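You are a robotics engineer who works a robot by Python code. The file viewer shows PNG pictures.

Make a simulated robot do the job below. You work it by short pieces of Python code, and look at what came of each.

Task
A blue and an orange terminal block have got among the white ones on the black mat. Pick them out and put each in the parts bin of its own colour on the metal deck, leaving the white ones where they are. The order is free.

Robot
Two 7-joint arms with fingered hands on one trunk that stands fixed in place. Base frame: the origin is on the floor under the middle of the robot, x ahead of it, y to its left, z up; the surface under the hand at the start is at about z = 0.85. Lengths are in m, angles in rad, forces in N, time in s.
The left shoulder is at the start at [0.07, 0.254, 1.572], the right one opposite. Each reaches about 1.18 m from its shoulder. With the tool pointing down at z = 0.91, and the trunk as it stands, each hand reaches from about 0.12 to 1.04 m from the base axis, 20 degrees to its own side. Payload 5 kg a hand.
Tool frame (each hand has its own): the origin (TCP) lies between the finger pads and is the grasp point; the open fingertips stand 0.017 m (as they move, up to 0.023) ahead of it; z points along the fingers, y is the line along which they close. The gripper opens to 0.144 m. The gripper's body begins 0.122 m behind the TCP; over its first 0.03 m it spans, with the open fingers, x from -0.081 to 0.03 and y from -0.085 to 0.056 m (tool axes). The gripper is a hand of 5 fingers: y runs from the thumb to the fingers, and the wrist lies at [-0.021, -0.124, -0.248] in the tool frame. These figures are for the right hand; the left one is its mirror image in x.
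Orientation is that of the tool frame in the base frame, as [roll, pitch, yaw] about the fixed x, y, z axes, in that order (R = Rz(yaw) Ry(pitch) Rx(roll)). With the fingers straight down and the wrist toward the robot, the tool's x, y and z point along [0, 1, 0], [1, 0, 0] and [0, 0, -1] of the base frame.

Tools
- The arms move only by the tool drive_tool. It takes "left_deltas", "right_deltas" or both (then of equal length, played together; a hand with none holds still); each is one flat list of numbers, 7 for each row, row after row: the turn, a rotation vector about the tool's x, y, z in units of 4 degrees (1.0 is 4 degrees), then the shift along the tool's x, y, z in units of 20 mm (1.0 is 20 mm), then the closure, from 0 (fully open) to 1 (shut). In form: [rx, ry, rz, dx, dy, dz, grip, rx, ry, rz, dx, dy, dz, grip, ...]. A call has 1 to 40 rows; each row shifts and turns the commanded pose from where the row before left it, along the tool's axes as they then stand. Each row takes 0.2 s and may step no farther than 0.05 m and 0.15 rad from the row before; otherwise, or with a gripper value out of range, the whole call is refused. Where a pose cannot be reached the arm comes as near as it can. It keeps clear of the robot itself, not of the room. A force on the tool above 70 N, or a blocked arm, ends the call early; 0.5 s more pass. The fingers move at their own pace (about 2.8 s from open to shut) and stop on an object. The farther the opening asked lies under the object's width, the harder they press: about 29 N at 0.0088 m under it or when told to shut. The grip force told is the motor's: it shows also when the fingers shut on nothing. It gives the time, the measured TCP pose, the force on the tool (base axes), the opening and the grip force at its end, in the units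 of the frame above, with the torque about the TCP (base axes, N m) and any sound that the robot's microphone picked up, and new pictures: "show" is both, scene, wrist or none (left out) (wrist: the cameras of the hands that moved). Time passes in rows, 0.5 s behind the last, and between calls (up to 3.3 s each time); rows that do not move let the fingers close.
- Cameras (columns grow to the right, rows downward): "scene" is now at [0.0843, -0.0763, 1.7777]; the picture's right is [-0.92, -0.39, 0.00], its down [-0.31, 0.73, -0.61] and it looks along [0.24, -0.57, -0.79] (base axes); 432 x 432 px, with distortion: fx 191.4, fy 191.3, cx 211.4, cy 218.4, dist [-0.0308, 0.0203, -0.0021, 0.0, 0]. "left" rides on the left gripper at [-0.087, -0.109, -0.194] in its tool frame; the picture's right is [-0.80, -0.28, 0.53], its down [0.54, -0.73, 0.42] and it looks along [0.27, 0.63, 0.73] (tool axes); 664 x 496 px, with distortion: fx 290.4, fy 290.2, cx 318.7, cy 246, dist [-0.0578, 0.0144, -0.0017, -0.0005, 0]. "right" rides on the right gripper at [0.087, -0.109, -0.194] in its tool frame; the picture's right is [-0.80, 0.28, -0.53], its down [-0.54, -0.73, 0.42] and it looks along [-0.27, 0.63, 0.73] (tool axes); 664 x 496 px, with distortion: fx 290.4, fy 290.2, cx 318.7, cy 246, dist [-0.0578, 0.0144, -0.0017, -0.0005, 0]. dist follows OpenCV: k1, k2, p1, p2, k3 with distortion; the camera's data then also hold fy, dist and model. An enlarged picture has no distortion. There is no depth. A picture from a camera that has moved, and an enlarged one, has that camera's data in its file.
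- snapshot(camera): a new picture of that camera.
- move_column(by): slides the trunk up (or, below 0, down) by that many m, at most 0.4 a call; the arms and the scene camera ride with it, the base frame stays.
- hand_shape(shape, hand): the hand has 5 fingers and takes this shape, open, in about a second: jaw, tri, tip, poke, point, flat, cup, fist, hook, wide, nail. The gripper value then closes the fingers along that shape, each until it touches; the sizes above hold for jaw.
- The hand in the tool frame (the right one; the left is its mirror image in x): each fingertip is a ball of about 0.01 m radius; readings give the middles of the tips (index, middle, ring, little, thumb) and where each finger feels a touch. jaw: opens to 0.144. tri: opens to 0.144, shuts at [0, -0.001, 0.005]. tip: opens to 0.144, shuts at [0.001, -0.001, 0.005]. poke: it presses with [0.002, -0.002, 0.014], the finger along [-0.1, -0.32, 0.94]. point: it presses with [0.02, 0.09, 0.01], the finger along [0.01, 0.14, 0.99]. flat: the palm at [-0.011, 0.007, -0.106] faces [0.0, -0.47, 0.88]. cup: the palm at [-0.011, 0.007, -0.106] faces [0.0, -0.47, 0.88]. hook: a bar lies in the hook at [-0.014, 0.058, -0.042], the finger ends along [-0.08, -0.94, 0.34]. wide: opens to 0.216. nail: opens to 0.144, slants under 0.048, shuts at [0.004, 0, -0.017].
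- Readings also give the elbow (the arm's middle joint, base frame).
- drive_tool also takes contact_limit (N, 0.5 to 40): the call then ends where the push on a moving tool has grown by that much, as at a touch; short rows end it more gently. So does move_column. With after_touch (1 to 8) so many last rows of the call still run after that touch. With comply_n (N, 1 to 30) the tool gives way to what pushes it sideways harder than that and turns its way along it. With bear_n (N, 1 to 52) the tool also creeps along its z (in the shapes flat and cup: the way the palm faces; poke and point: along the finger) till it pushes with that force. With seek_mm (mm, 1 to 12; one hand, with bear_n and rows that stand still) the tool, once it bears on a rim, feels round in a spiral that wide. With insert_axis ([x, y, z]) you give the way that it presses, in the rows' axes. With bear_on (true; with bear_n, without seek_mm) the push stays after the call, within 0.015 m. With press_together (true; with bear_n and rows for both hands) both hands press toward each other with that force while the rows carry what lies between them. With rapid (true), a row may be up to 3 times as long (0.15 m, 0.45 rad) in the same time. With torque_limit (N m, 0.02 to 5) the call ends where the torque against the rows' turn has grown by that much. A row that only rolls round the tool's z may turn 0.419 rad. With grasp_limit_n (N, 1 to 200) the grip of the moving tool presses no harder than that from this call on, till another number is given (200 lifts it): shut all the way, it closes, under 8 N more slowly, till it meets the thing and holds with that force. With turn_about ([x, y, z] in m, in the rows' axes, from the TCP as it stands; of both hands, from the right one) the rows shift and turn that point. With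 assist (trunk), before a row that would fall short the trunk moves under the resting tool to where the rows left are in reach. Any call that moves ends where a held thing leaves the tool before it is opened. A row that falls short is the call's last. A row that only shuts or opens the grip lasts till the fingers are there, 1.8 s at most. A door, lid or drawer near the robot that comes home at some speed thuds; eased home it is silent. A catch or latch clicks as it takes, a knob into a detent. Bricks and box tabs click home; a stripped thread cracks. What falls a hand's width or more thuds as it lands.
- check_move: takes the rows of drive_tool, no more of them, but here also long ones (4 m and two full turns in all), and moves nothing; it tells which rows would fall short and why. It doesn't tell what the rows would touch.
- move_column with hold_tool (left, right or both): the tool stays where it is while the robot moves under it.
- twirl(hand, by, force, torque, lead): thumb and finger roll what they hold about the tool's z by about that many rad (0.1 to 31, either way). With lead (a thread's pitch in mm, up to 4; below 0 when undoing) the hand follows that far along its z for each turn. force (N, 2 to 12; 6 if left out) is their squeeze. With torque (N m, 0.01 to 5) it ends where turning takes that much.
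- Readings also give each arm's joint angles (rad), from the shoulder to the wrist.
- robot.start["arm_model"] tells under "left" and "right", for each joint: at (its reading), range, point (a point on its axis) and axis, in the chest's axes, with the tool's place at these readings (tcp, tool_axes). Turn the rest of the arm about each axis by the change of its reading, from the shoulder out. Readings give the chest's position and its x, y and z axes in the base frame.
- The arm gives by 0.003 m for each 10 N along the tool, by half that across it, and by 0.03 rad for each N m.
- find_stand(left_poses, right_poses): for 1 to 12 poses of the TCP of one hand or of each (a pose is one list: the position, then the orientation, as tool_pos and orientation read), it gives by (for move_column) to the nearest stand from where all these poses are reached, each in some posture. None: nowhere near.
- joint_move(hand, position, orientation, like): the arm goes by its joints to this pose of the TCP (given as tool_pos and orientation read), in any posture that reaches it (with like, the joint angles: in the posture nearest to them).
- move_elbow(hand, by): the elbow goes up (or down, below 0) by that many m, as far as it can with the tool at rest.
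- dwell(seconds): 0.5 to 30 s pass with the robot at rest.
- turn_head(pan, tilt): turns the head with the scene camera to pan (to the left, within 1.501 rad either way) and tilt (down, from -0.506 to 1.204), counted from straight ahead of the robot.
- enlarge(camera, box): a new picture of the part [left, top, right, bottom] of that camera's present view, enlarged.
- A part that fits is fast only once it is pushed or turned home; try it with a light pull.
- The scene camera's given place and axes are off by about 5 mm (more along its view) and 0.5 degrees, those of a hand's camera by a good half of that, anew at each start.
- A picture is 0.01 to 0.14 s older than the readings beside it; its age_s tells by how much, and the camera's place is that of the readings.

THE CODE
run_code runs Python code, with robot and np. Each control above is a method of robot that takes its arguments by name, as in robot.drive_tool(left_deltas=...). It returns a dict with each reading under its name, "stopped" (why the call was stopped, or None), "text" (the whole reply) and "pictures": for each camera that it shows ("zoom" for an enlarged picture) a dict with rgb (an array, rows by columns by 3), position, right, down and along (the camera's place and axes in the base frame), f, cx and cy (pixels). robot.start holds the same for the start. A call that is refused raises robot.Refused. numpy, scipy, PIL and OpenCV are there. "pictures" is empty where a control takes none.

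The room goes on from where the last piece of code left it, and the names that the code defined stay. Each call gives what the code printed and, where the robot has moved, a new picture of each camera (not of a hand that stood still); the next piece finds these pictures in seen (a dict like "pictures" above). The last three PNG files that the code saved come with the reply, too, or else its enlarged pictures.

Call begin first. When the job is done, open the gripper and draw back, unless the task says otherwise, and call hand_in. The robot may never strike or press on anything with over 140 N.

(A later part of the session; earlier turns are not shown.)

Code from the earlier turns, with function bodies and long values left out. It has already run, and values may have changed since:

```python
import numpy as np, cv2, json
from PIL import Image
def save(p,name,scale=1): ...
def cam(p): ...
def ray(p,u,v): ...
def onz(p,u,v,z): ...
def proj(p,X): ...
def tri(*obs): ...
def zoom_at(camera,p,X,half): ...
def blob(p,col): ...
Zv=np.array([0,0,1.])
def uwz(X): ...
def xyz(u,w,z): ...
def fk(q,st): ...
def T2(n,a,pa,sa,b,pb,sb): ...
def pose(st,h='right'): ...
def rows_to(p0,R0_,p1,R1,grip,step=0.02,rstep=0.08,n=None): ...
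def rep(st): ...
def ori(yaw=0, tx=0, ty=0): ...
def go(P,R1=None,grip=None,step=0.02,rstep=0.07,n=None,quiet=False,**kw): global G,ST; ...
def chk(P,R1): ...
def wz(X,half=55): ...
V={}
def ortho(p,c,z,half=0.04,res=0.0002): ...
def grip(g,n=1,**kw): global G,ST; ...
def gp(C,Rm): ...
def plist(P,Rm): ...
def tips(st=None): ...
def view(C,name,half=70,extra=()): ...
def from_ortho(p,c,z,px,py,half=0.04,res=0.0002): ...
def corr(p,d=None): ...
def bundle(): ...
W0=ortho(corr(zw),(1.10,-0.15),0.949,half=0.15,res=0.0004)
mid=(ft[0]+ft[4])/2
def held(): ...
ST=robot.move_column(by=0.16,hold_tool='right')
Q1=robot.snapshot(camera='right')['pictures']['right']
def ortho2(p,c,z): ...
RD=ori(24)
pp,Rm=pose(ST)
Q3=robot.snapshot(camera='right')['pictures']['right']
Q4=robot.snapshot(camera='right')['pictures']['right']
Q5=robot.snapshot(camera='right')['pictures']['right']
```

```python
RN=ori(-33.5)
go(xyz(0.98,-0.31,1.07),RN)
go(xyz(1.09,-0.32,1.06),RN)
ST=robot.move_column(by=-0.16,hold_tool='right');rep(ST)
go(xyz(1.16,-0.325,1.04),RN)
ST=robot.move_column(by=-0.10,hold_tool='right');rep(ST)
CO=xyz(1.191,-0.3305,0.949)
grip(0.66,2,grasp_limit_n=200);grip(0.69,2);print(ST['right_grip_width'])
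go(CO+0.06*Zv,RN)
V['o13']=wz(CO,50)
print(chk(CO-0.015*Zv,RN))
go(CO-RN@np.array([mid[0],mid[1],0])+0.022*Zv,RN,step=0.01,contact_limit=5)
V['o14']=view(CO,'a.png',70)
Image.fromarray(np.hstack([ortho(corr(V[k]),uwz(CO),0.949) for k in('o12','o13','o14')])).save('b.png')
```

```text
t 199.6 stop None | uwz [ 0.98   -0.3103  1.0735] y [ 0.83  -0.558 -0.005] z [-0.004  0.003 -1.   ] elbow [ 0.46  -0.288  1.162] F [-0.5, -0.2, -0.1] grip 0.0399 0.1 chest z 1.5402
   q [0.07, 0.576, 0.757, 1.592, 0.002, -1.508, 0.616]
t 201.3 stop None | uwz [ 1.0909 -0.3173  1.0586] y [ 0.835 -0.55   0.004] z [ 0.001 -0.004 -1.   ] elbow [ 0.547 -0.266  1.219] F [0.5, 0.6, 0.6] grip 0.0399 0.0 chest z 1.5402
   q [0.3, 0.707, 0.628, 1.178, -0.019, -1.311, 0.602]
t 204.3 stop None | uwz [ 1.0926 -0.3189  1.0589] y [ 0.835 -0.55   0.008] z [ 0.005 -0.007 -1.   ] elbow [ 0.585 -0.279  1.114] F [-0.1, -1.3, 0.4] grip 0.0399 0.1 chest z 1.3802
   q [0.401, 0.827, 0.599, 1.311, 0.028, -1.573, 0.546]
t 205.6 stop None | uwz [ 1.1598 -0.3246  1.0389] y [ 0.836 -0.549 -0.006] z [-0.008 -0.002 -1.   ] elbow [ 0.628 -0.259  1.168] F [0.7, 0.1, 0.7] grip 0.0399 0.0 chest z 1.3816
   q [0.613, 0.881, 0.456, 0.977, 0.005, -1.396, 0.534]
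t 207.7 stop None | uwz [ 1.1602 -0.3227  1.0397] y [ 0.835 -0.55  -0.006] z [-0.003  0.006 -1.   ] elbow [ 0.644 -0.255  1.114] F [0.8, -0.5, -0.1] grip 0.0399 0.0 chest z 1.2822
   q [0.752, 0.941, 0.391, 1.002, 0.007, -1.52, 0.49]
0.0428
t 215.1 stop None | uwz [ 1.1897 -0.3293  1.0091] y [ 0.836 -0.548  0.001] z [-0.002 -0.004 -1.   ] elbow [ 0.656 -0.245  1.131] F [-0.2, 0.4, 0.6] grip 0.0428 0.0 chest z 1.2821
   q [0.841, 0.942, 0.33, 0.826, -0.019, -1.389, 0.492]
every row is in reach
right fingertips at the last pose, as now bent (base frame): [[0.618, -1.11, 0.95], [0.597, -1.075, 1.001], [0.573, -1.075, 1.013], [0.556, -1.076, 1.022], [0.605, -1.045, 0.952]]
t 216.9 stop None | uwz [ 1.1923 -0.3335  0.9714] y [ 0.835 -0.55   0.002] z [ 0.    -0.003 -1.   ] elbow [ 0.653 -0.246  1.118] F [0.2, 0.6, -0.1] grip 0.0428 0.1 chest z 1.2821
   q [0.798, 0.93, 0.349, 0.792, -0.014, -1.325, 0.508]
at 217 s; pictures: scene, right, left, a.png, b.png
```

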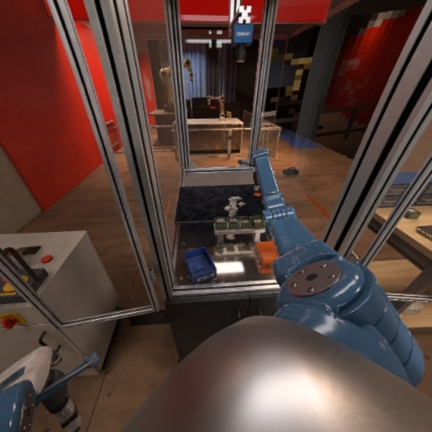

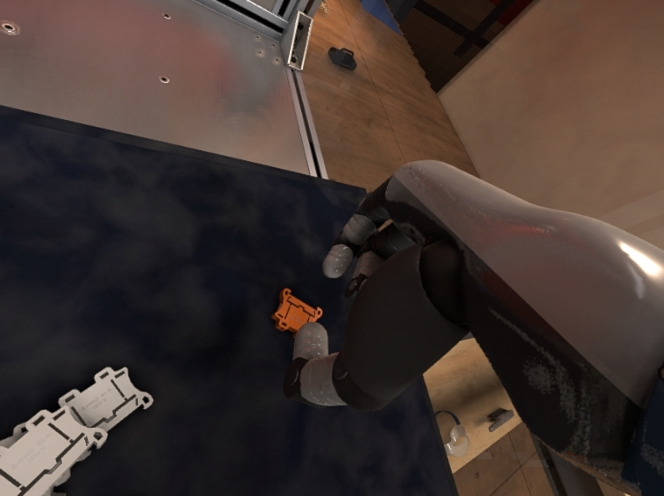

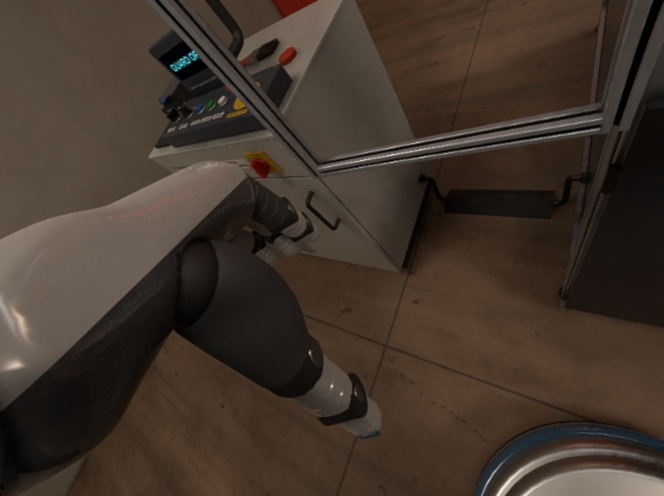

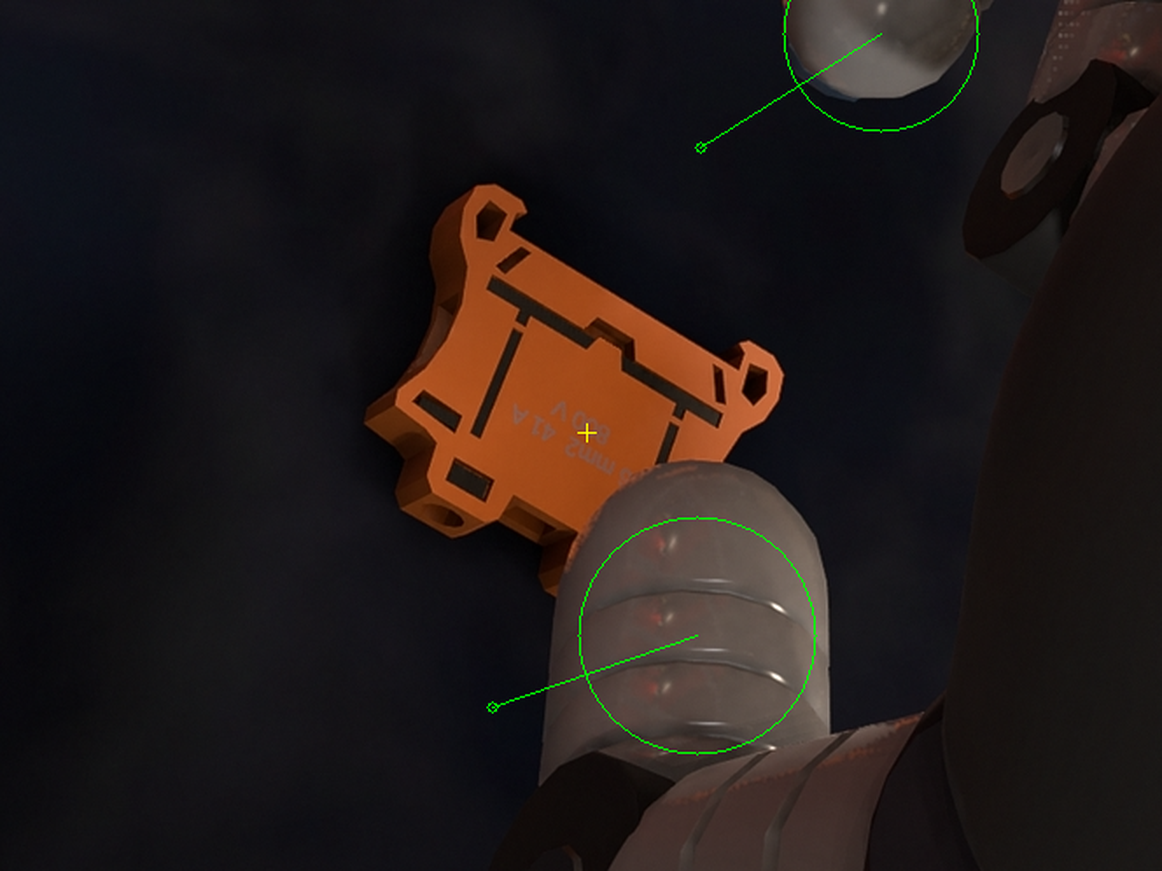

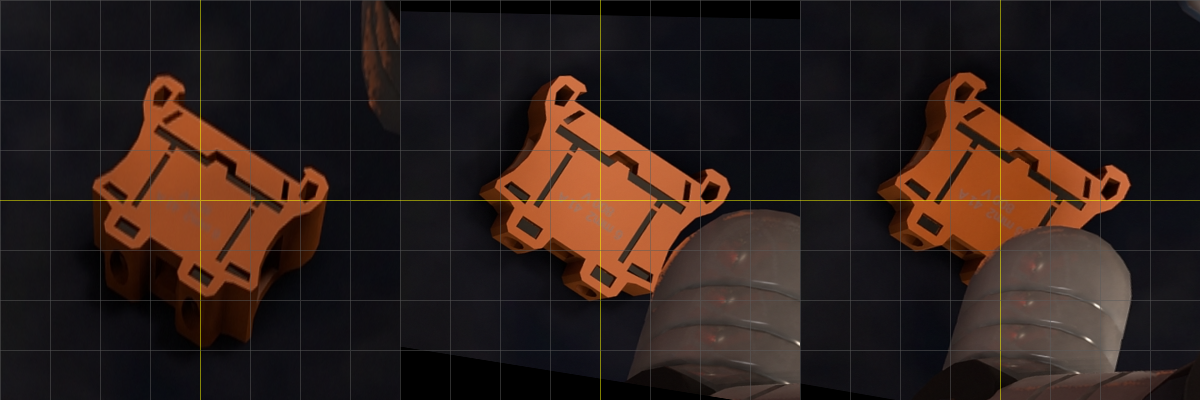

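```python
CO=xyz(1.1912,-0.3306,0.949);RN=ori(-32.5)
Pg=CO-RN@np.array([0.0028,-0.0008,0])
go(np.array([Pg[0],Pg[1],0.950]),RN,step=0.005,contact_limit=3)
go(np.array([Pg[0],Pg[1],0.928]),RN,step=0.001,contact_limit=3)
print(ST.get('right_touch'))
V['o15']=view(CO,'a.png',70)
assert ST['right_tool_pos'][2]<0.9395
grip(0.69,4,bear_n=3);rep(ST);print(ST.get('right_touch'))
grip(1.0,8,bear_n=3,grasp_limit_n=5);rep(ST);print(ST.get('right_touch'),ST['right_fingertips'])
ST=robot.drive_tool(right_deltas=[0,0,0,0,0,-0.2,1.0]*2+[0,0,0,0,0,-0.4,1.0]*2);rep(ST);print(ST.get('right_touch'),ST['right_fingertips'])
V['o16']=view(CO+0.02*Zv,'b.png',70)
```

```text
t 218.4 stop None | uwz [ 1.192 -0.335  0.948] y [ 0.842 -0.54   0.005] z [ 0.007  0.003 -1.   ] elbow [ 0.648 -0.248  1.109] F [0.1, -0.2, 0.6] grip 0.0428 0.0 chest z 1.2821
   q [0.752, 0.92, 0.375, 0.798, 0.002, -1.292, 0.51]
t 222.2 stop stopped in row 16 (right hand): the force on the tool changed by as much as was asked; the commanded pose now lies on the row's line, as far along as the tool got | uwz [ 1.1901 -0.3314  0.9363] y [ 0.841 -0.541 -0.005] z [-0.003  0.003 -1.   ] elbow [ 0.648 -0.249  1.103] F [-0.4, 0.0, 1.3] grip 0.0428 0.2 chest z 1.2821
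   q [0.744, 0.913, 0.377, 0.787, 0.0, -1.285, 0.515]
[[0.0073, 0.0274, -0.0054], None, None, None, None]
t 223.2 stop None | uwz [ 1.1901 -0.3328  0.9359] y [ 0.841 -0.541 -0.003] z [-0.001  0.004 -1.   ] elbow [ 0.648 -0.249  1.103] F [0.4, -0.5, 3.9] grip 0.0439 0.0 chest z 1.2822
   q [0.742, 0.913, 0.377, 0.785, 0.0, -1.279, 0.515]
[[0.0068, 0.0271, -0.0058], None, None, None, None]
t 226.2 stop None | uwz [ 1.1898 -0.3328  0.936 ] y [ 0.841 -0.541 -0.007] z [-0.004  0.006 -1.   ] elbow [ 0.648 -0.249  1.103] F [-0.6, 0.3, 2.5] grip 0.0221 4.5 chest z 1.2821
   q [0.745, 0.913, 0.377, 0.782, 0.002, -1.281, 0.513]
[[0.0045, 0.0131, -0.0136], None, None, None, [0.0039, -0.0162, -0.0126]] [[0.0032, 0.0204, -0.0159], [-0.0117, -0.0039, -0.0795], [-0.0358, -0.0086, -0.0903], [-0.0514, -0.0083, -0.0987], [0.0028, -0.0239, -0.0182]]
t 227.4 stop None | uwz [ 1.1893 -0.3311  0.9585] y [ 0.841 -0.541 -0.005] z [-0.003  0.003 -1.   ] elbow [ 0.65  -0.249  1.111] F [-0.1, 0.7, 0.3] grip 0.0215 5.1 chest z 1.2821
   q [0.763, 0.922, 0.37, 0.808, 0.0, -1.319, 0.504]
[[0.0028, 0.0123, -0.0124], None, None, None, [0.0047, -0.0166, -0.0087]] [[0.0032, 0.0204, -0.0159], [-0.0117, -0.0039, -0.0795], [-0.0358, -0.0086, -0.0903], [-0.0514, -0.0083, -0.0987], [0.0044, -0.023, -0.0184]]
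at 227 s; pictures: scene, right, a.png, b.png
```

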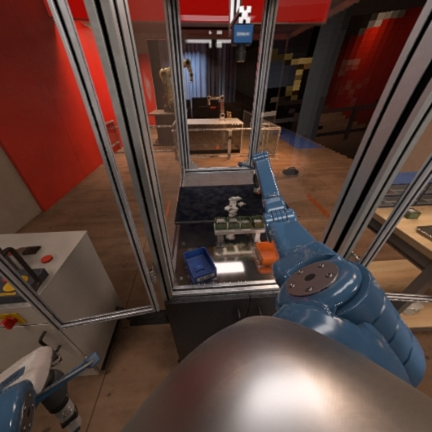

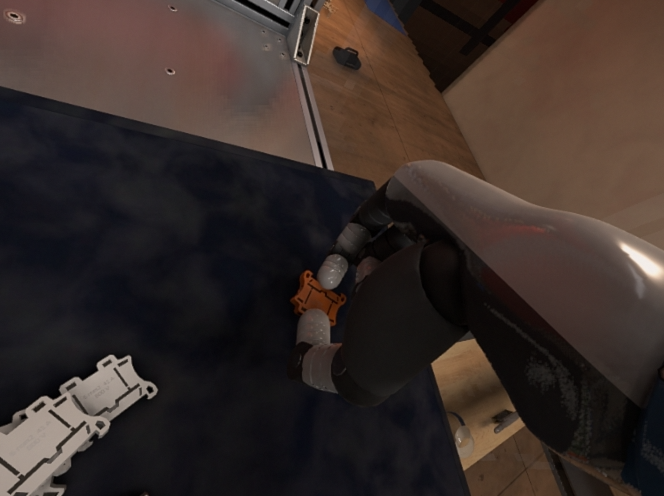

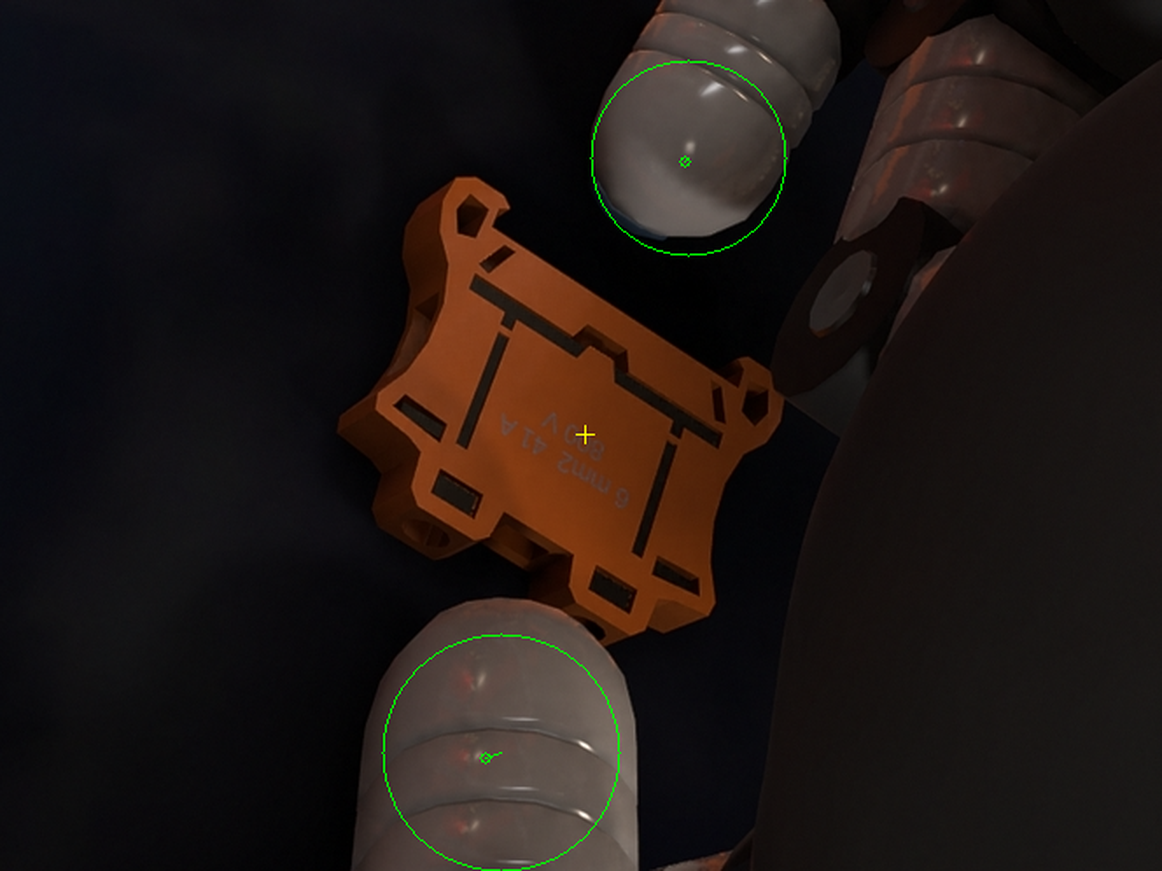

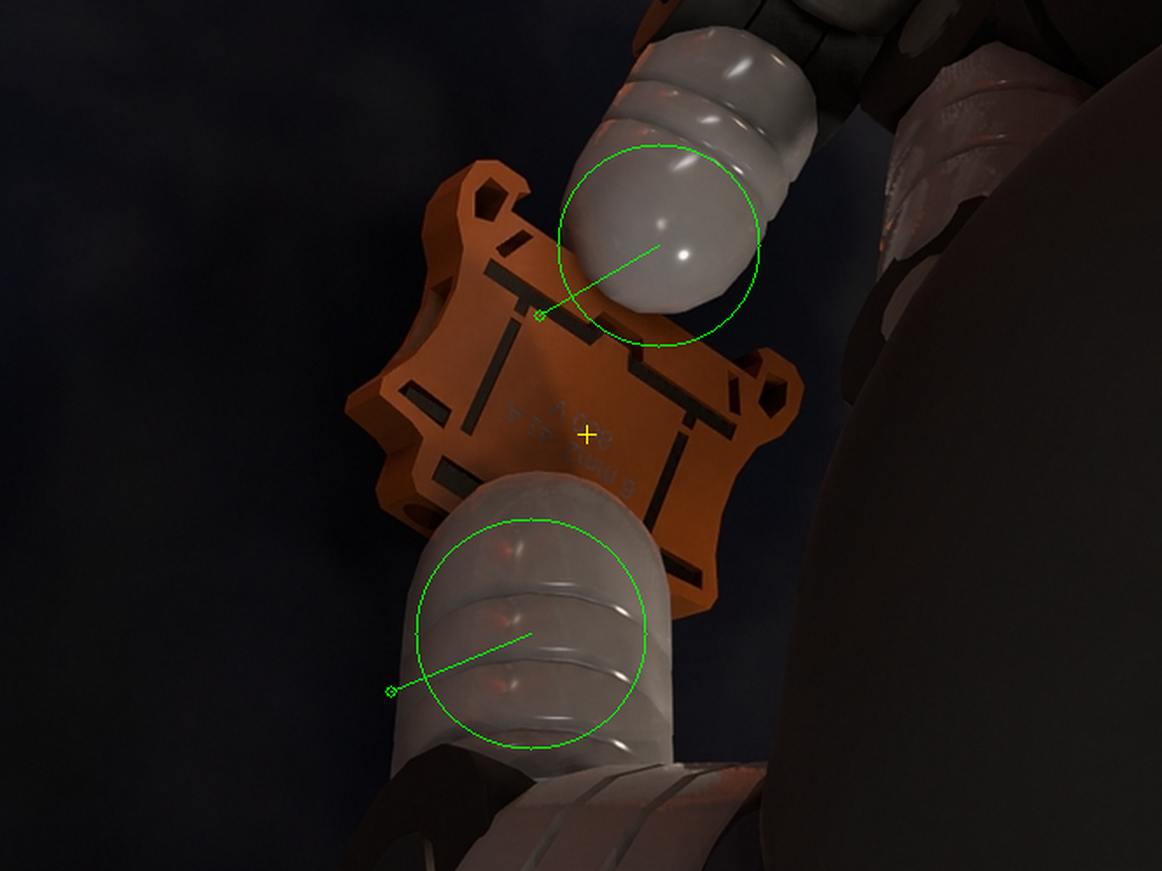

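```python
ST=robot.dwell(seconds=1.0);held()
go(xyz(1.16,-0.33,1.0),RN,step=0.008);held()
ST=robot.move_column(by=0.10,hold_tool='right');rep(ST);held()
go(xyz(1.08,-0.325,1.03),RN,step=0.012);held()
ST=robot.move_column(by=0.16,hold_tool='right');rep(ST);held()
go(xyz(0.94,-0.325,1.045),ori(-40),step=0.015,rstep=0.04);held()
go(xyz(0.80,-0.31,1.045),ori(-55),step=0.015,rstep=0.04);held()
RD=ori(-80)
print(chk(xyz(0.745,-0.297,1.02),RD))
go(xyz(0.745,-0.297,1.02),RD,step=0.012,rstep=0.04);held()
print(chk(xyz(0.745,-0.297,0.87),RD))
pp,Rm=pose(ST);V['o17']=view(pp+0.01*Zv,'a.png',170)
```

```text
touch [[0.0032, 0.0117, -0.0116], None, None, None, [0.0049, -0.0172, -0.0085]] 0.0215 5.0
t 230.3 stop None | uwz [ 1.1598 -0.3302  1.0011] y [ 0.846 -0.532  0.009] z [ 0.006 -0.007 -1.   ] elbow [ 0.636 -0.268  1.087] F [1.4, -0.4, -1.1] grip 0.0215 4.8 chest z 1.2822
   q [0.661, 0.923, 0.435, 1.014, 0.024, -1.459, 0.494]
   touch [[0.003, 0.0115, -0.0124], None, None, None, [0.0047, -0.0173, -0.0082]] 0.0215 4.8
t 232.5 stop None | uwz [ 1.1605 -0.3291  0.9997] y [ 0.845 -0.534  0.007] z [ 0.003 -0.008 -1.   ] elbow [ 0.615 -0.261  1.15 ] F [-0.3, -0.5, 0.6] grip 0.0215 5.2 chest z 1.3804
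   q [0.555, 0.866, 0.475, 0.96, 0.023, -1.321, 0.539]
   touch [[0.0029, 0.0122, -0.0115], None, None, None, [0.0047, -0.0174, -0.008]] 0.0215 5.2
t 234.5 stop None | uwz [ 1.0783 -0.3253  1.0306] y [ 0.841 -0.542 -0.001] z [ 0.002  0.005 -1.   ] elbow [ 0.566 -0.288  1.095] F [0.9, 0.7, -0.6] grip 0.0202 4.7 chest z 1.3792
   q [0.321, 0.801, 0.648, 1.347, 0.054, -1.546, 0.548]
   touch [[0.0035, 0.0119, -0.0116], None, None, None, [0.0064, -0.0169, -0.0074]] 0.0202 4.7
t 237.5 stop None | uwz [ 1.0789 -0.3253  1.0301] y [ 0.842 -0.54  -0.003] z [-0.002  0.002 -1.   ] elbow [ 0.529 -0.274  1.213] F [0.3, -0.9, 0.0] grip 0.0202 5.0 chest z 1.542
   q [0.239, 0.693, 0.644, 1.182, 0.016, -1.269, 0.607]
   touch [[0.0044, 0.0122, -0.0121], None, None, None, [0.0067, -0.0174, -0.0075]] 0.0202 5.0
t 240.1 stop None | uwz [ 0.9404 -0.3253  1.0456] y [ 0.766 -0.643  0.005] z [ 0.006  0.    -1.   ] elbow [ 0.421 -0.288  1.144] F [0.7, 0.0, 0.3] grip 0.0202 5.7 chest z 1.543
   q [-0.005, 0.501, 0.792, 1.669, -0.063, -1.518, 0.712]
   touch [[0.0039, 0.0118, -0.0122], None, None, None, [0.006, -0.0163, -0.0064]] 0.0202 5.7
t 242.6 stop None | uwz [ 0.7986 -0.3111  1.0466] y [ 0.575 -0.818 -0.004] z [-0.002  0.003 -1.   ] elbow [ 0.323 -0.266  1.1  ] F [0.5, -0.1, -1.1] grip 0.0202 4.8 chest z 1.5425
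   q [-0.122, 0.297, 0.824, 2.002, -0.234, -1.751, 0.888]
   touch [[0.0042, 0.0113, -0.0123], None, None, None, [0.0066, -0.0183, -0.0067]] 0.0202 4.8
every row is in reach
right fingertips at the last pose, as now bent (base frame): [[0.31, -0.755, 1.034], [0.31, -0.726, 1.098], [0.293, -0.711, 1.109], [0.28, -0.7, 1.116], [0.333, -0.72, 1.036]]
t 245.3 stop None | uwz [ 0.7459 -0.297   1.0178] y [ 0.17  -0.986  0.001] z [-0.003 -0.001 -1.   ] elbow [ 0.307 -0.203  1.087] F [-1.1, 0.2, -0.7] grip 0.0202 4.9 chest z 1.5438
   q [-0.045, 0.176, 0.792, 1.997, -0.513, -1.923, 1.175]
   touch [[0.0037, 0.0115, -0.0122], None, None, None, [0.0057, -0.0164, -0.0067]] 0.0202 4.9
every row is in reach
right fingertips at the last pose, as now bent (base frame): [[0.31, -0.755, 0.886], [0.31, -0.726, 0.95], [0.292, -0.711, 0.961], [0.279, -0.7, 0.968], [0.333, -0.72, 0.888]]
at 245 s; pictures: scene, right, left, a.png
```

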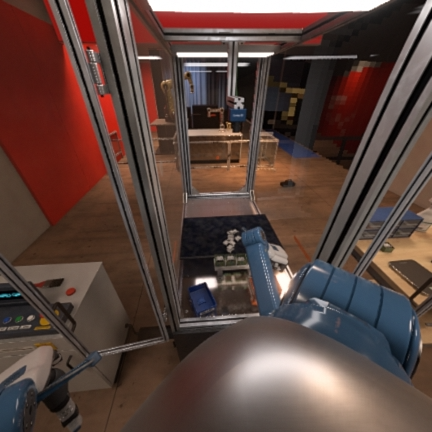

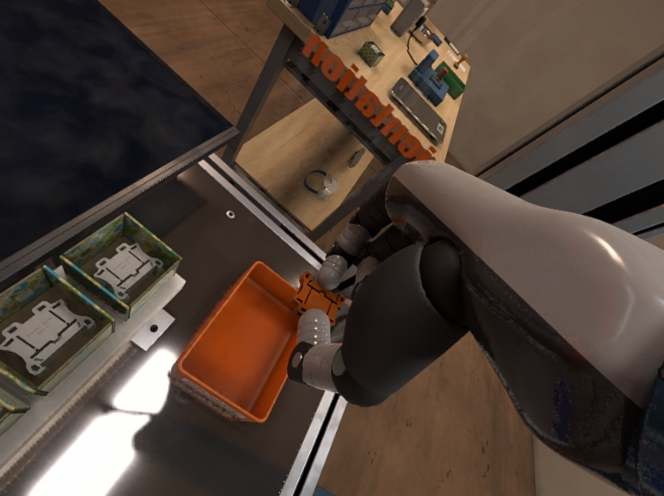

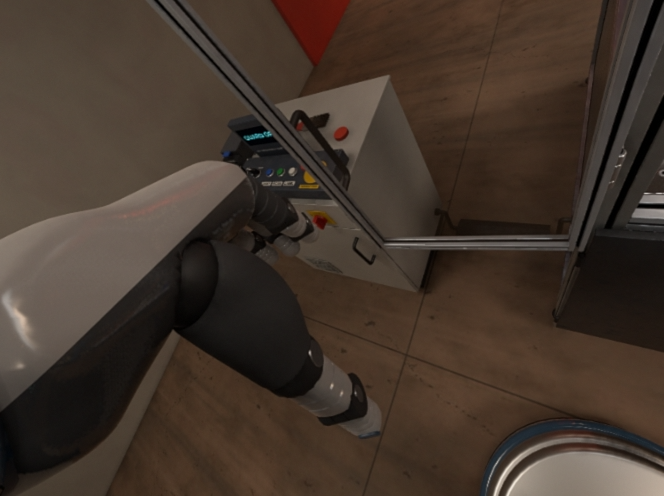

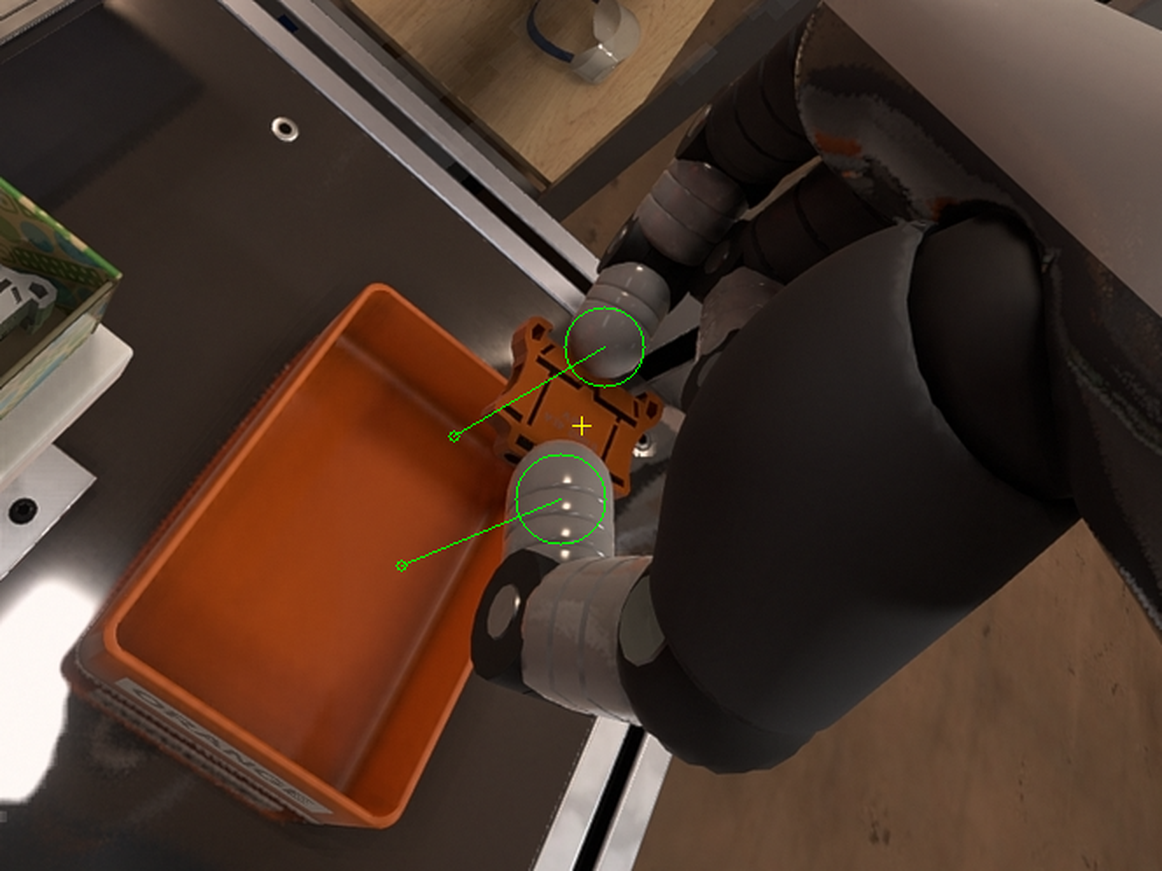

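```python
RD=ori(-83)
go(xyz(0.744,-0.297,0.925),RD,step=0.012,contact_limit=4);held()
go(xyz(0.744,-0.297,0.871),RD,step=0.003,contact_limit=2.5);held()
pp,Rm=pose(ST);V['o18']=view(pp+0.01*Zv,'a.png',150)
grip(0.745,4);rep(ST);print(ST.get('right_touch'),ST['text'].splitlines()[-1])
go(pp+0.04*Zv,RD,step=0.008,contact_limit=4)
go(pp+xyz(0.0,0.0,0.15),RD,step=0.02)
V['o19']=view(xyz(0.745,-0.297,0.865),'b.png',110)
```

```text
t 249.3 stop None | uwz [ 0.7427 -0.2971  0.927 ] y [ 0.127 -0.992  0.002] z [-0.001 -0.002 -1.   ] elbow [ 0.279 -0.184  1.08 ] F [-0.2, 0.2, 0.3] grip 0.0202 5.4 chest z 1.5429
   q [-0.059, 0.108, 0.792, 1.845, -0.532, -1.754, 1.307]
   touch [[0.0041, 0.0119, -0.0117], None, None, None, [0.006, -0.0172, -0.0067]] 0.0202 5.4
t 253.5 stop None | uwz [ 0.7455 -0.2969  0.87  ] y [ 0.12  -0.993 -0.001] z [-0.003  0.    -1.   ] elbow [ 0.275 -0.18   1.08 ] F [-0.4, -0.7, 0.1] grip 0.0202 5.1 chest z 1.5432
   q [-0.059, 0.093, 0.791, 1.726, -0.536, -1.649, 1.381]
   touch [[0.0037, 0.0121, -0.0123], None, None, None, [0.0059, -0.017, -0.0069]] 0.0202 5.1
t 256.1 stop None | uwz [ 0.7488 -0.2973  0.8706] y [ 0.12  -0.993 -0.001] z [-0.003  0.    -1.   ] elbow [ 0.275 -0.181  1.078] F [-0.5, -0.1, -0.7] grip 0.0365 0.0 chest z 1.5432
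   q [-0.056, 0.094, 0.791, 1.723, -0.536, -1.648, 1.381]
None head pan, tilt: [-0.848, 0.6]
t 258.4 stop None | uwz [ 0.7435 -0.2962  0.9104] y [ 0.119 -0.993  0.003] z [ 0.003 -0.002 -1.   ] elbow [ 0.278 -0.182  1.08 ] F [0.5, -0.6, -0.3] grip 0.0365 0.1 chest z 1.5428
   q [-0.063, 0.098, 0.791, 1.817, -0.536, -1.724, 1.337]
t 260.0 stop None | uwz [ 0.7455 -0.2968  1.0193] y [ 0.119 -0.993  0.005] z [ 0.003 -0.004 -1.   ] elbow [ 0.315 -0.198  1.089] F [-0.4, -0.2, 0.3] grip 0.0365 0.0 chest z 1.5434
   q [-0.026, 0.176, 0.798, 1.986, -0.539, -1.939, 1.204]
at 260 s; pictures: scene, right, a.png, b.png
```

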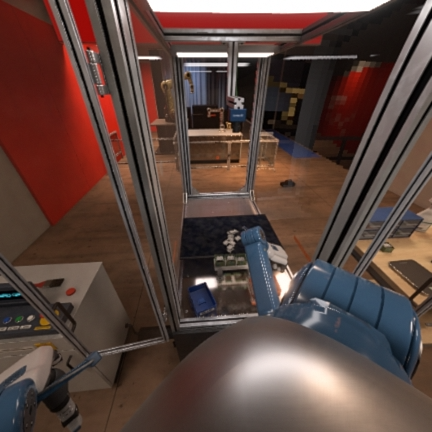

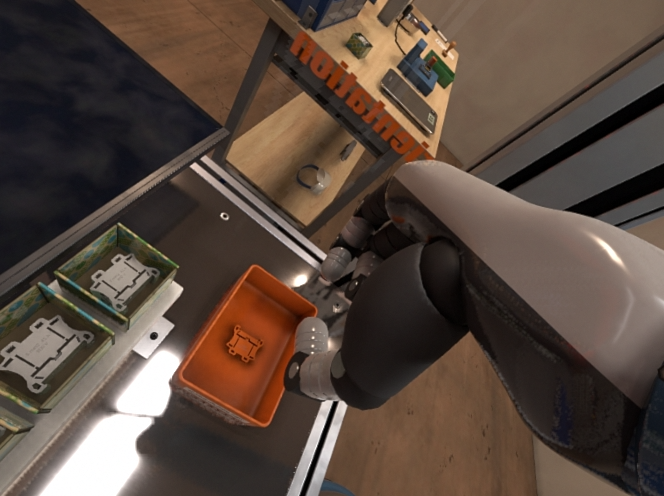

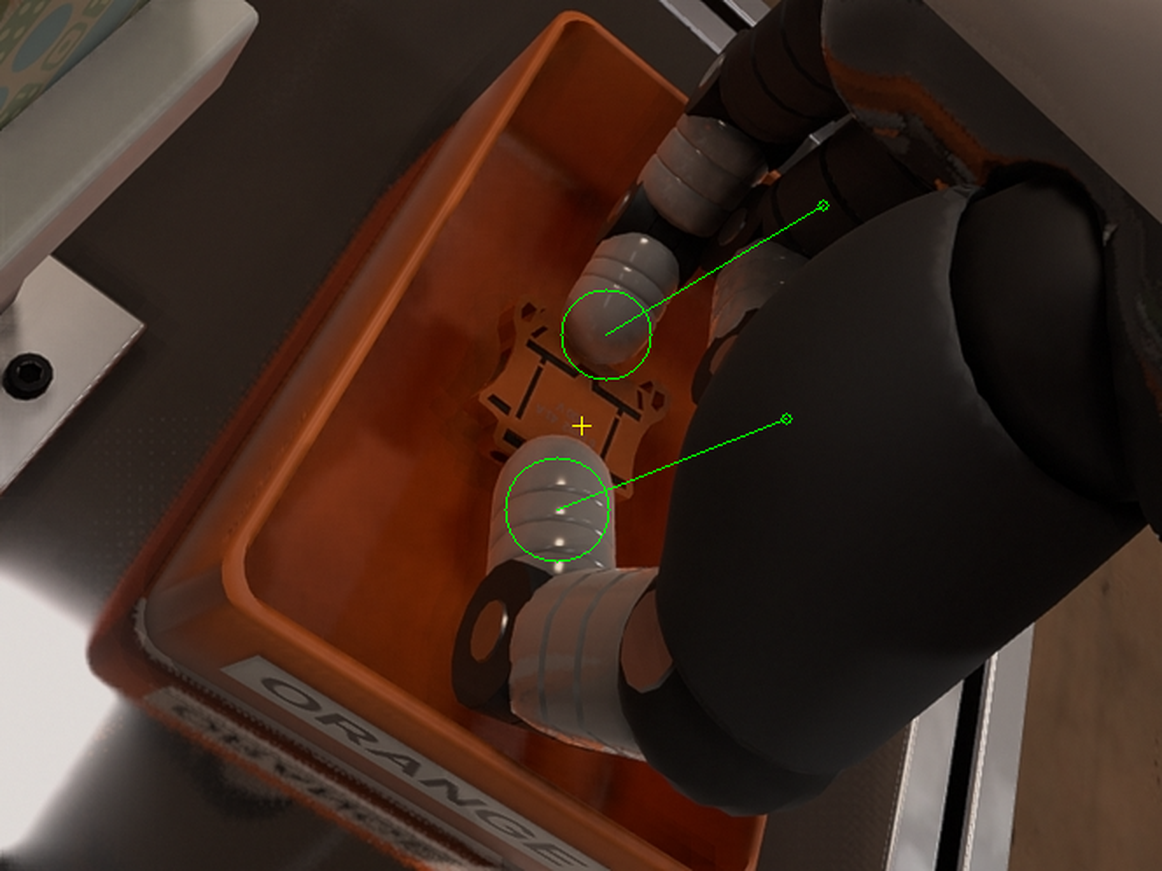

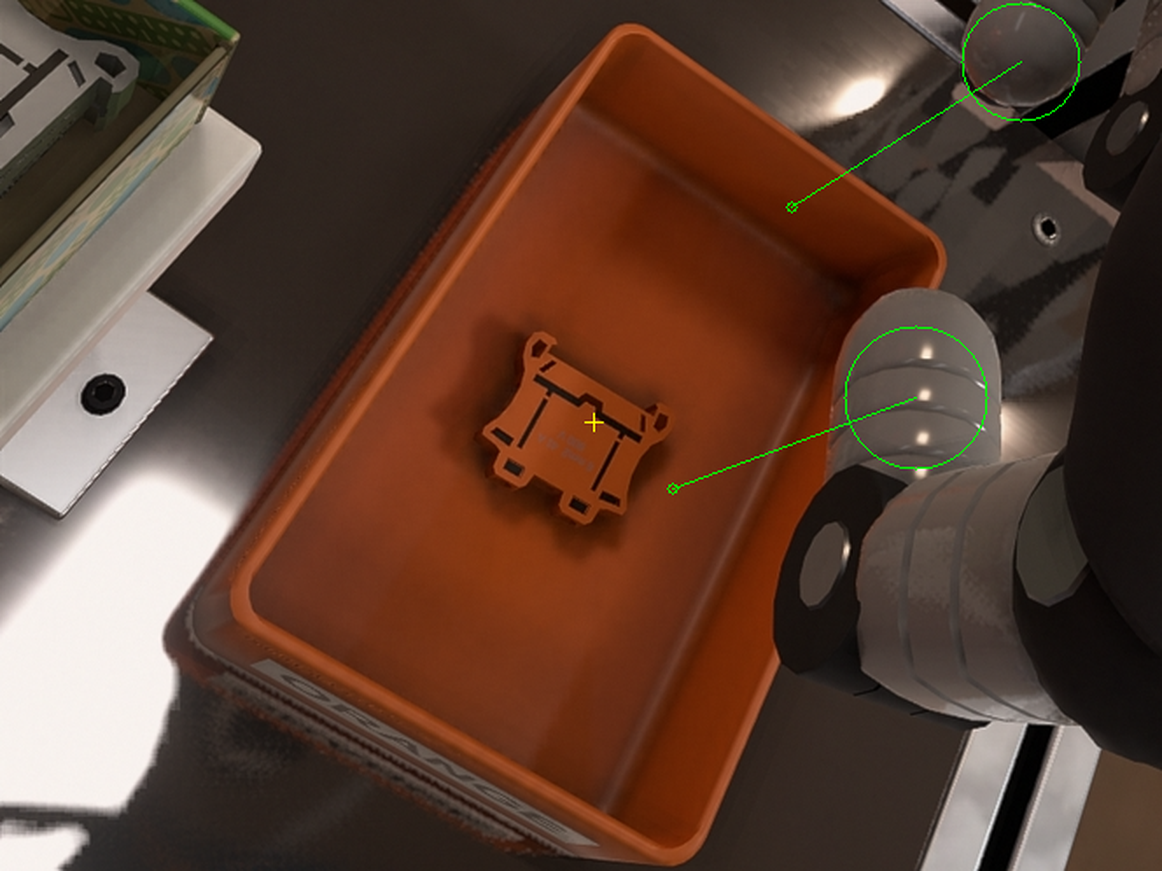

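```python
go(xyz(0.80,-0.24,1.09),ori(-50))
go(xyz(0.95,-0.20,1.12),ori(-15,10))
zw2=wz(xyz(1.07,-0.16,0.949),120)
Image.fromarray(np.hstack([W0,ortho(corr(zw2),(1.10,-0.15),0.949,half=0.15,res=0.0004)])).save('a.png')
go(xyz(0.80,-0.12,1.13),ori(10,5))
go(xyz(0.68,-0.06,1.13),ori(35,0))
ST=robot.hand_shape(shape='jaw',hand='right');G=0
grip(0.0,2,grasp_limit_n=200);rep(ST)
Q6=robot.snapshot(camera='right')['pictures']['right']
Image.fromarray(np.hstack([ortho2(p,(0.68,0.045),0.905) for p in(Q1,Q6)])).save('b.png')
zf=robot.enlarge(camera='scene',box=[170,200,300,330])['pictures']['zoom'];save(zf,'c.png',2.2)
```

```text
t 262.2 stop None | uwz [ 0.8004 -0.2384  1.0898] y [ 0.643 -0.766 -0.007] z [-0.005  0.004 -1.   ] elbow [ 0.348 -0.242  1.103] F [-0.3, -0.1, -0.1] grip 0.0365 0.1 chest z 1.5431
   q [-0.052, 0.309, 0.719, 2.093, -0.264, -1.866, 0.85]
t 264.7 stop None | uwz [ 0.9487 -0.202   1.1207] y [ 0.952 -0.249  0.178] z [ 0.17  -0.052 -0.984] elbow [ 0.412 -0.297  1.145] F [-0.4, 0.3, 0.8] grip 0.0365 0.0 chest z 1.5431
   q [-0.042, 0.51, 0.661, 1.892, 0.059, -1.415, 0.515]
t 266.9 stop None | uwz [ 0.799  -0.1199  1.1317] y [0.98  0.174 0.095] z [ 0.093  0.023 -0.995] elbow [ 0.331 -0.337  1.14 ] F [0.3, 0.8, -0.4] grip 0.0368 0.1 chest z 1.5432
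   q [-0.255, 0.445, 0.684, 2.231, 0.393, -1.492, 0.307]
t 268.8 stop None | uwz [ 0.6802 -0.0578  1.13  ] y [ 0.823  0.568 -0.007] z [-0.004 -0.005 -1.   ] elbow [ 0.306 -0.382  1.154] F [-0.7, 0.0, -0.6] grip 0.0368 0.0 chest z 1.5422
   q [-0.38, 0.469, 0.634, 2.396, 0.66, -1.546, 0.12]
t 270.3 stop None | uwz [ 0.6802 -0.0577  1.1299] y [ 0.822  0.569 -0.008] z [-0.008 -0.002 -1.   ] elbow [ 0.306 -0.382  1.154] F [-1.2, 0.7, -1.0] grip 0.1392 0.1 chest z 1.5422
   q [-0.379, 0.469, 0.634, 2.396, 0.661, -1.548, 0.122]
at 270 s; pictures: scene, right, a.png, b.png, c.png
```

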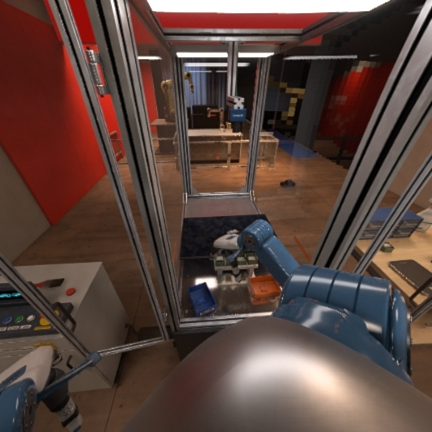

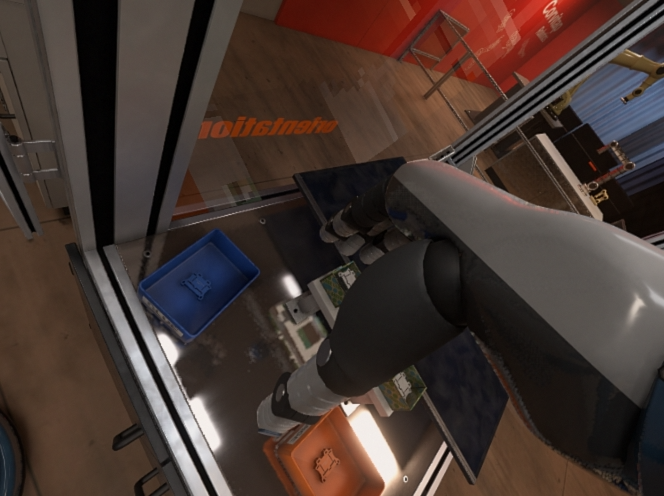

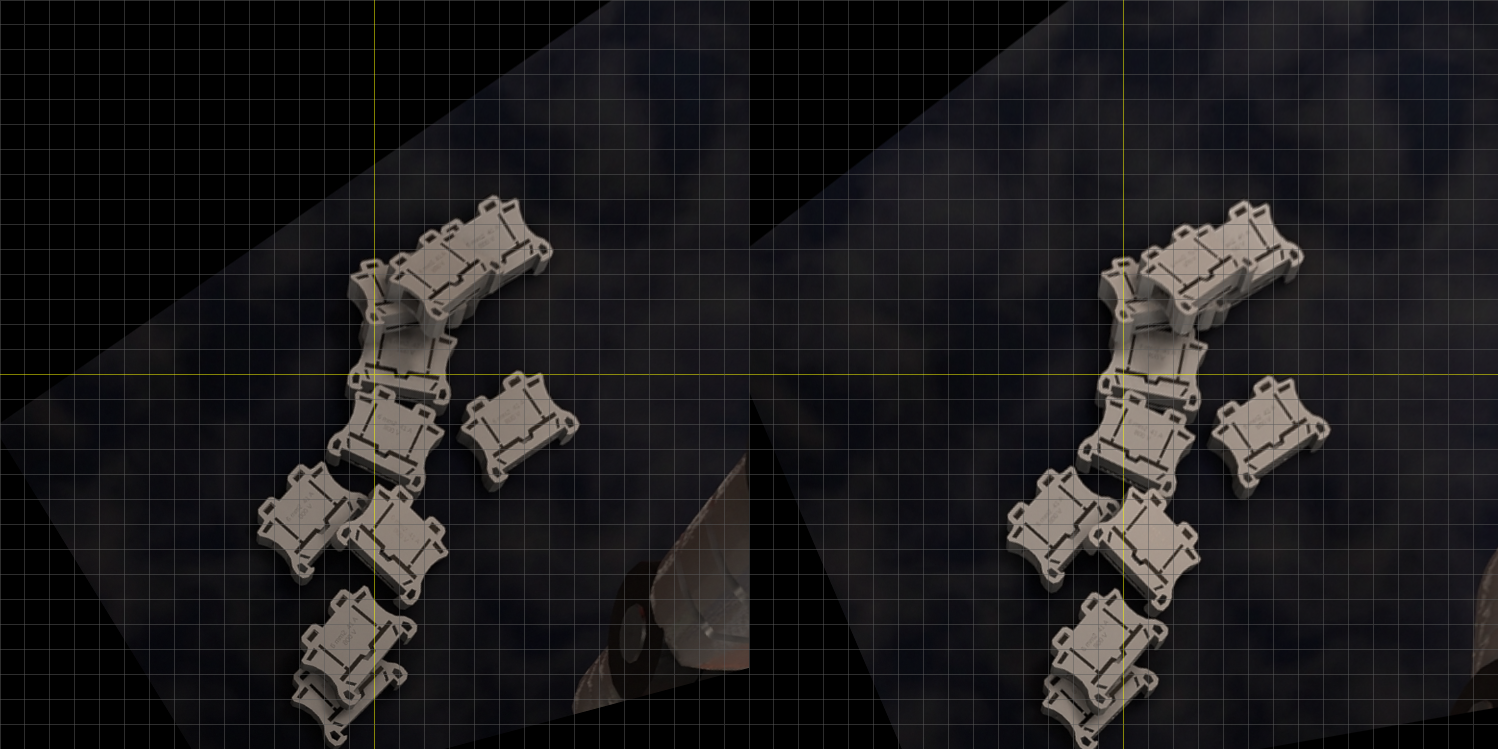

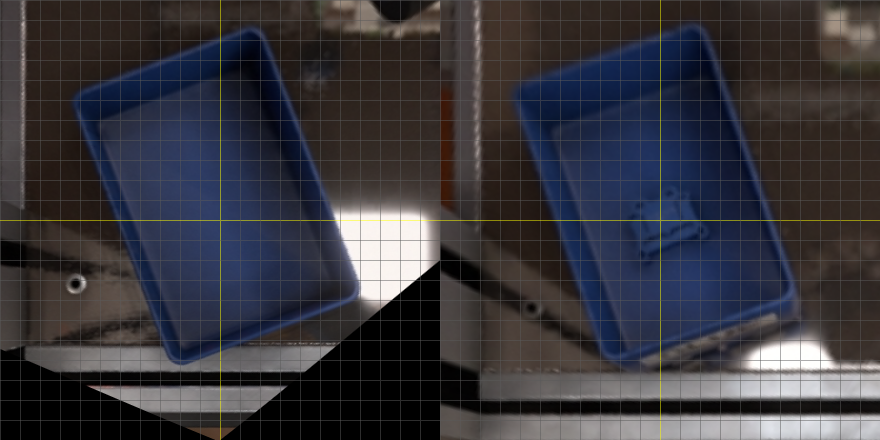

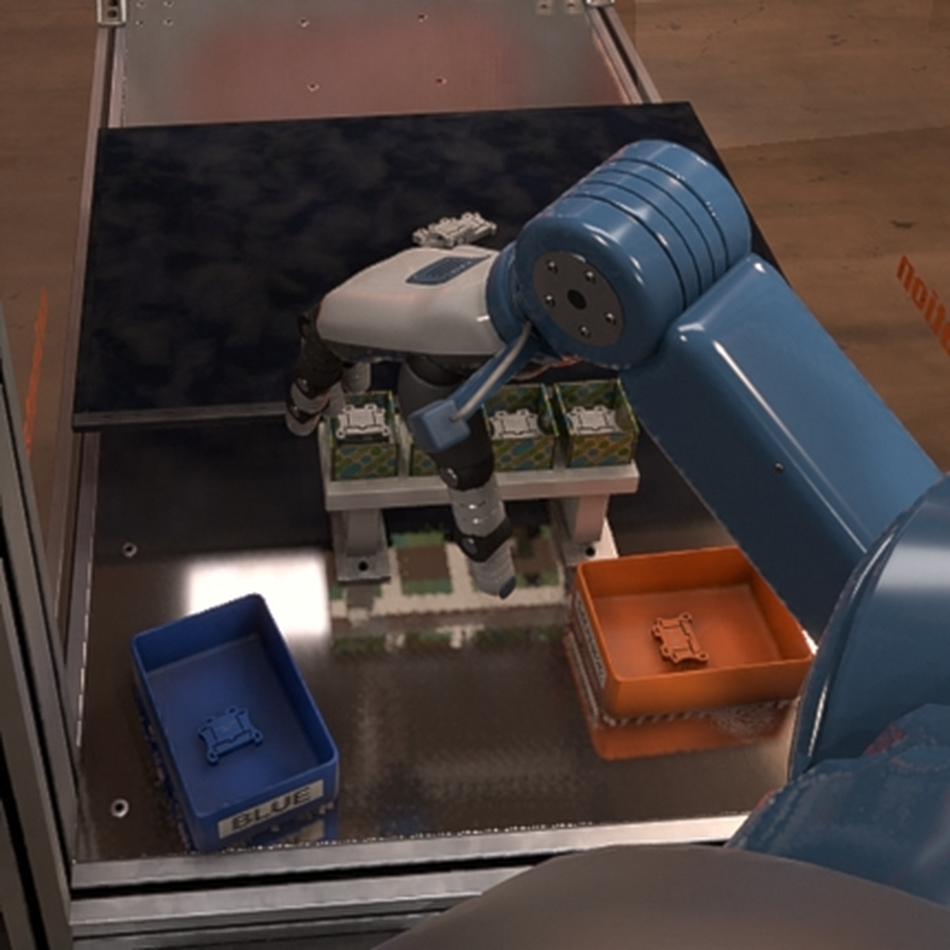

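Request:
hand_in()

```text
Handed in.
```

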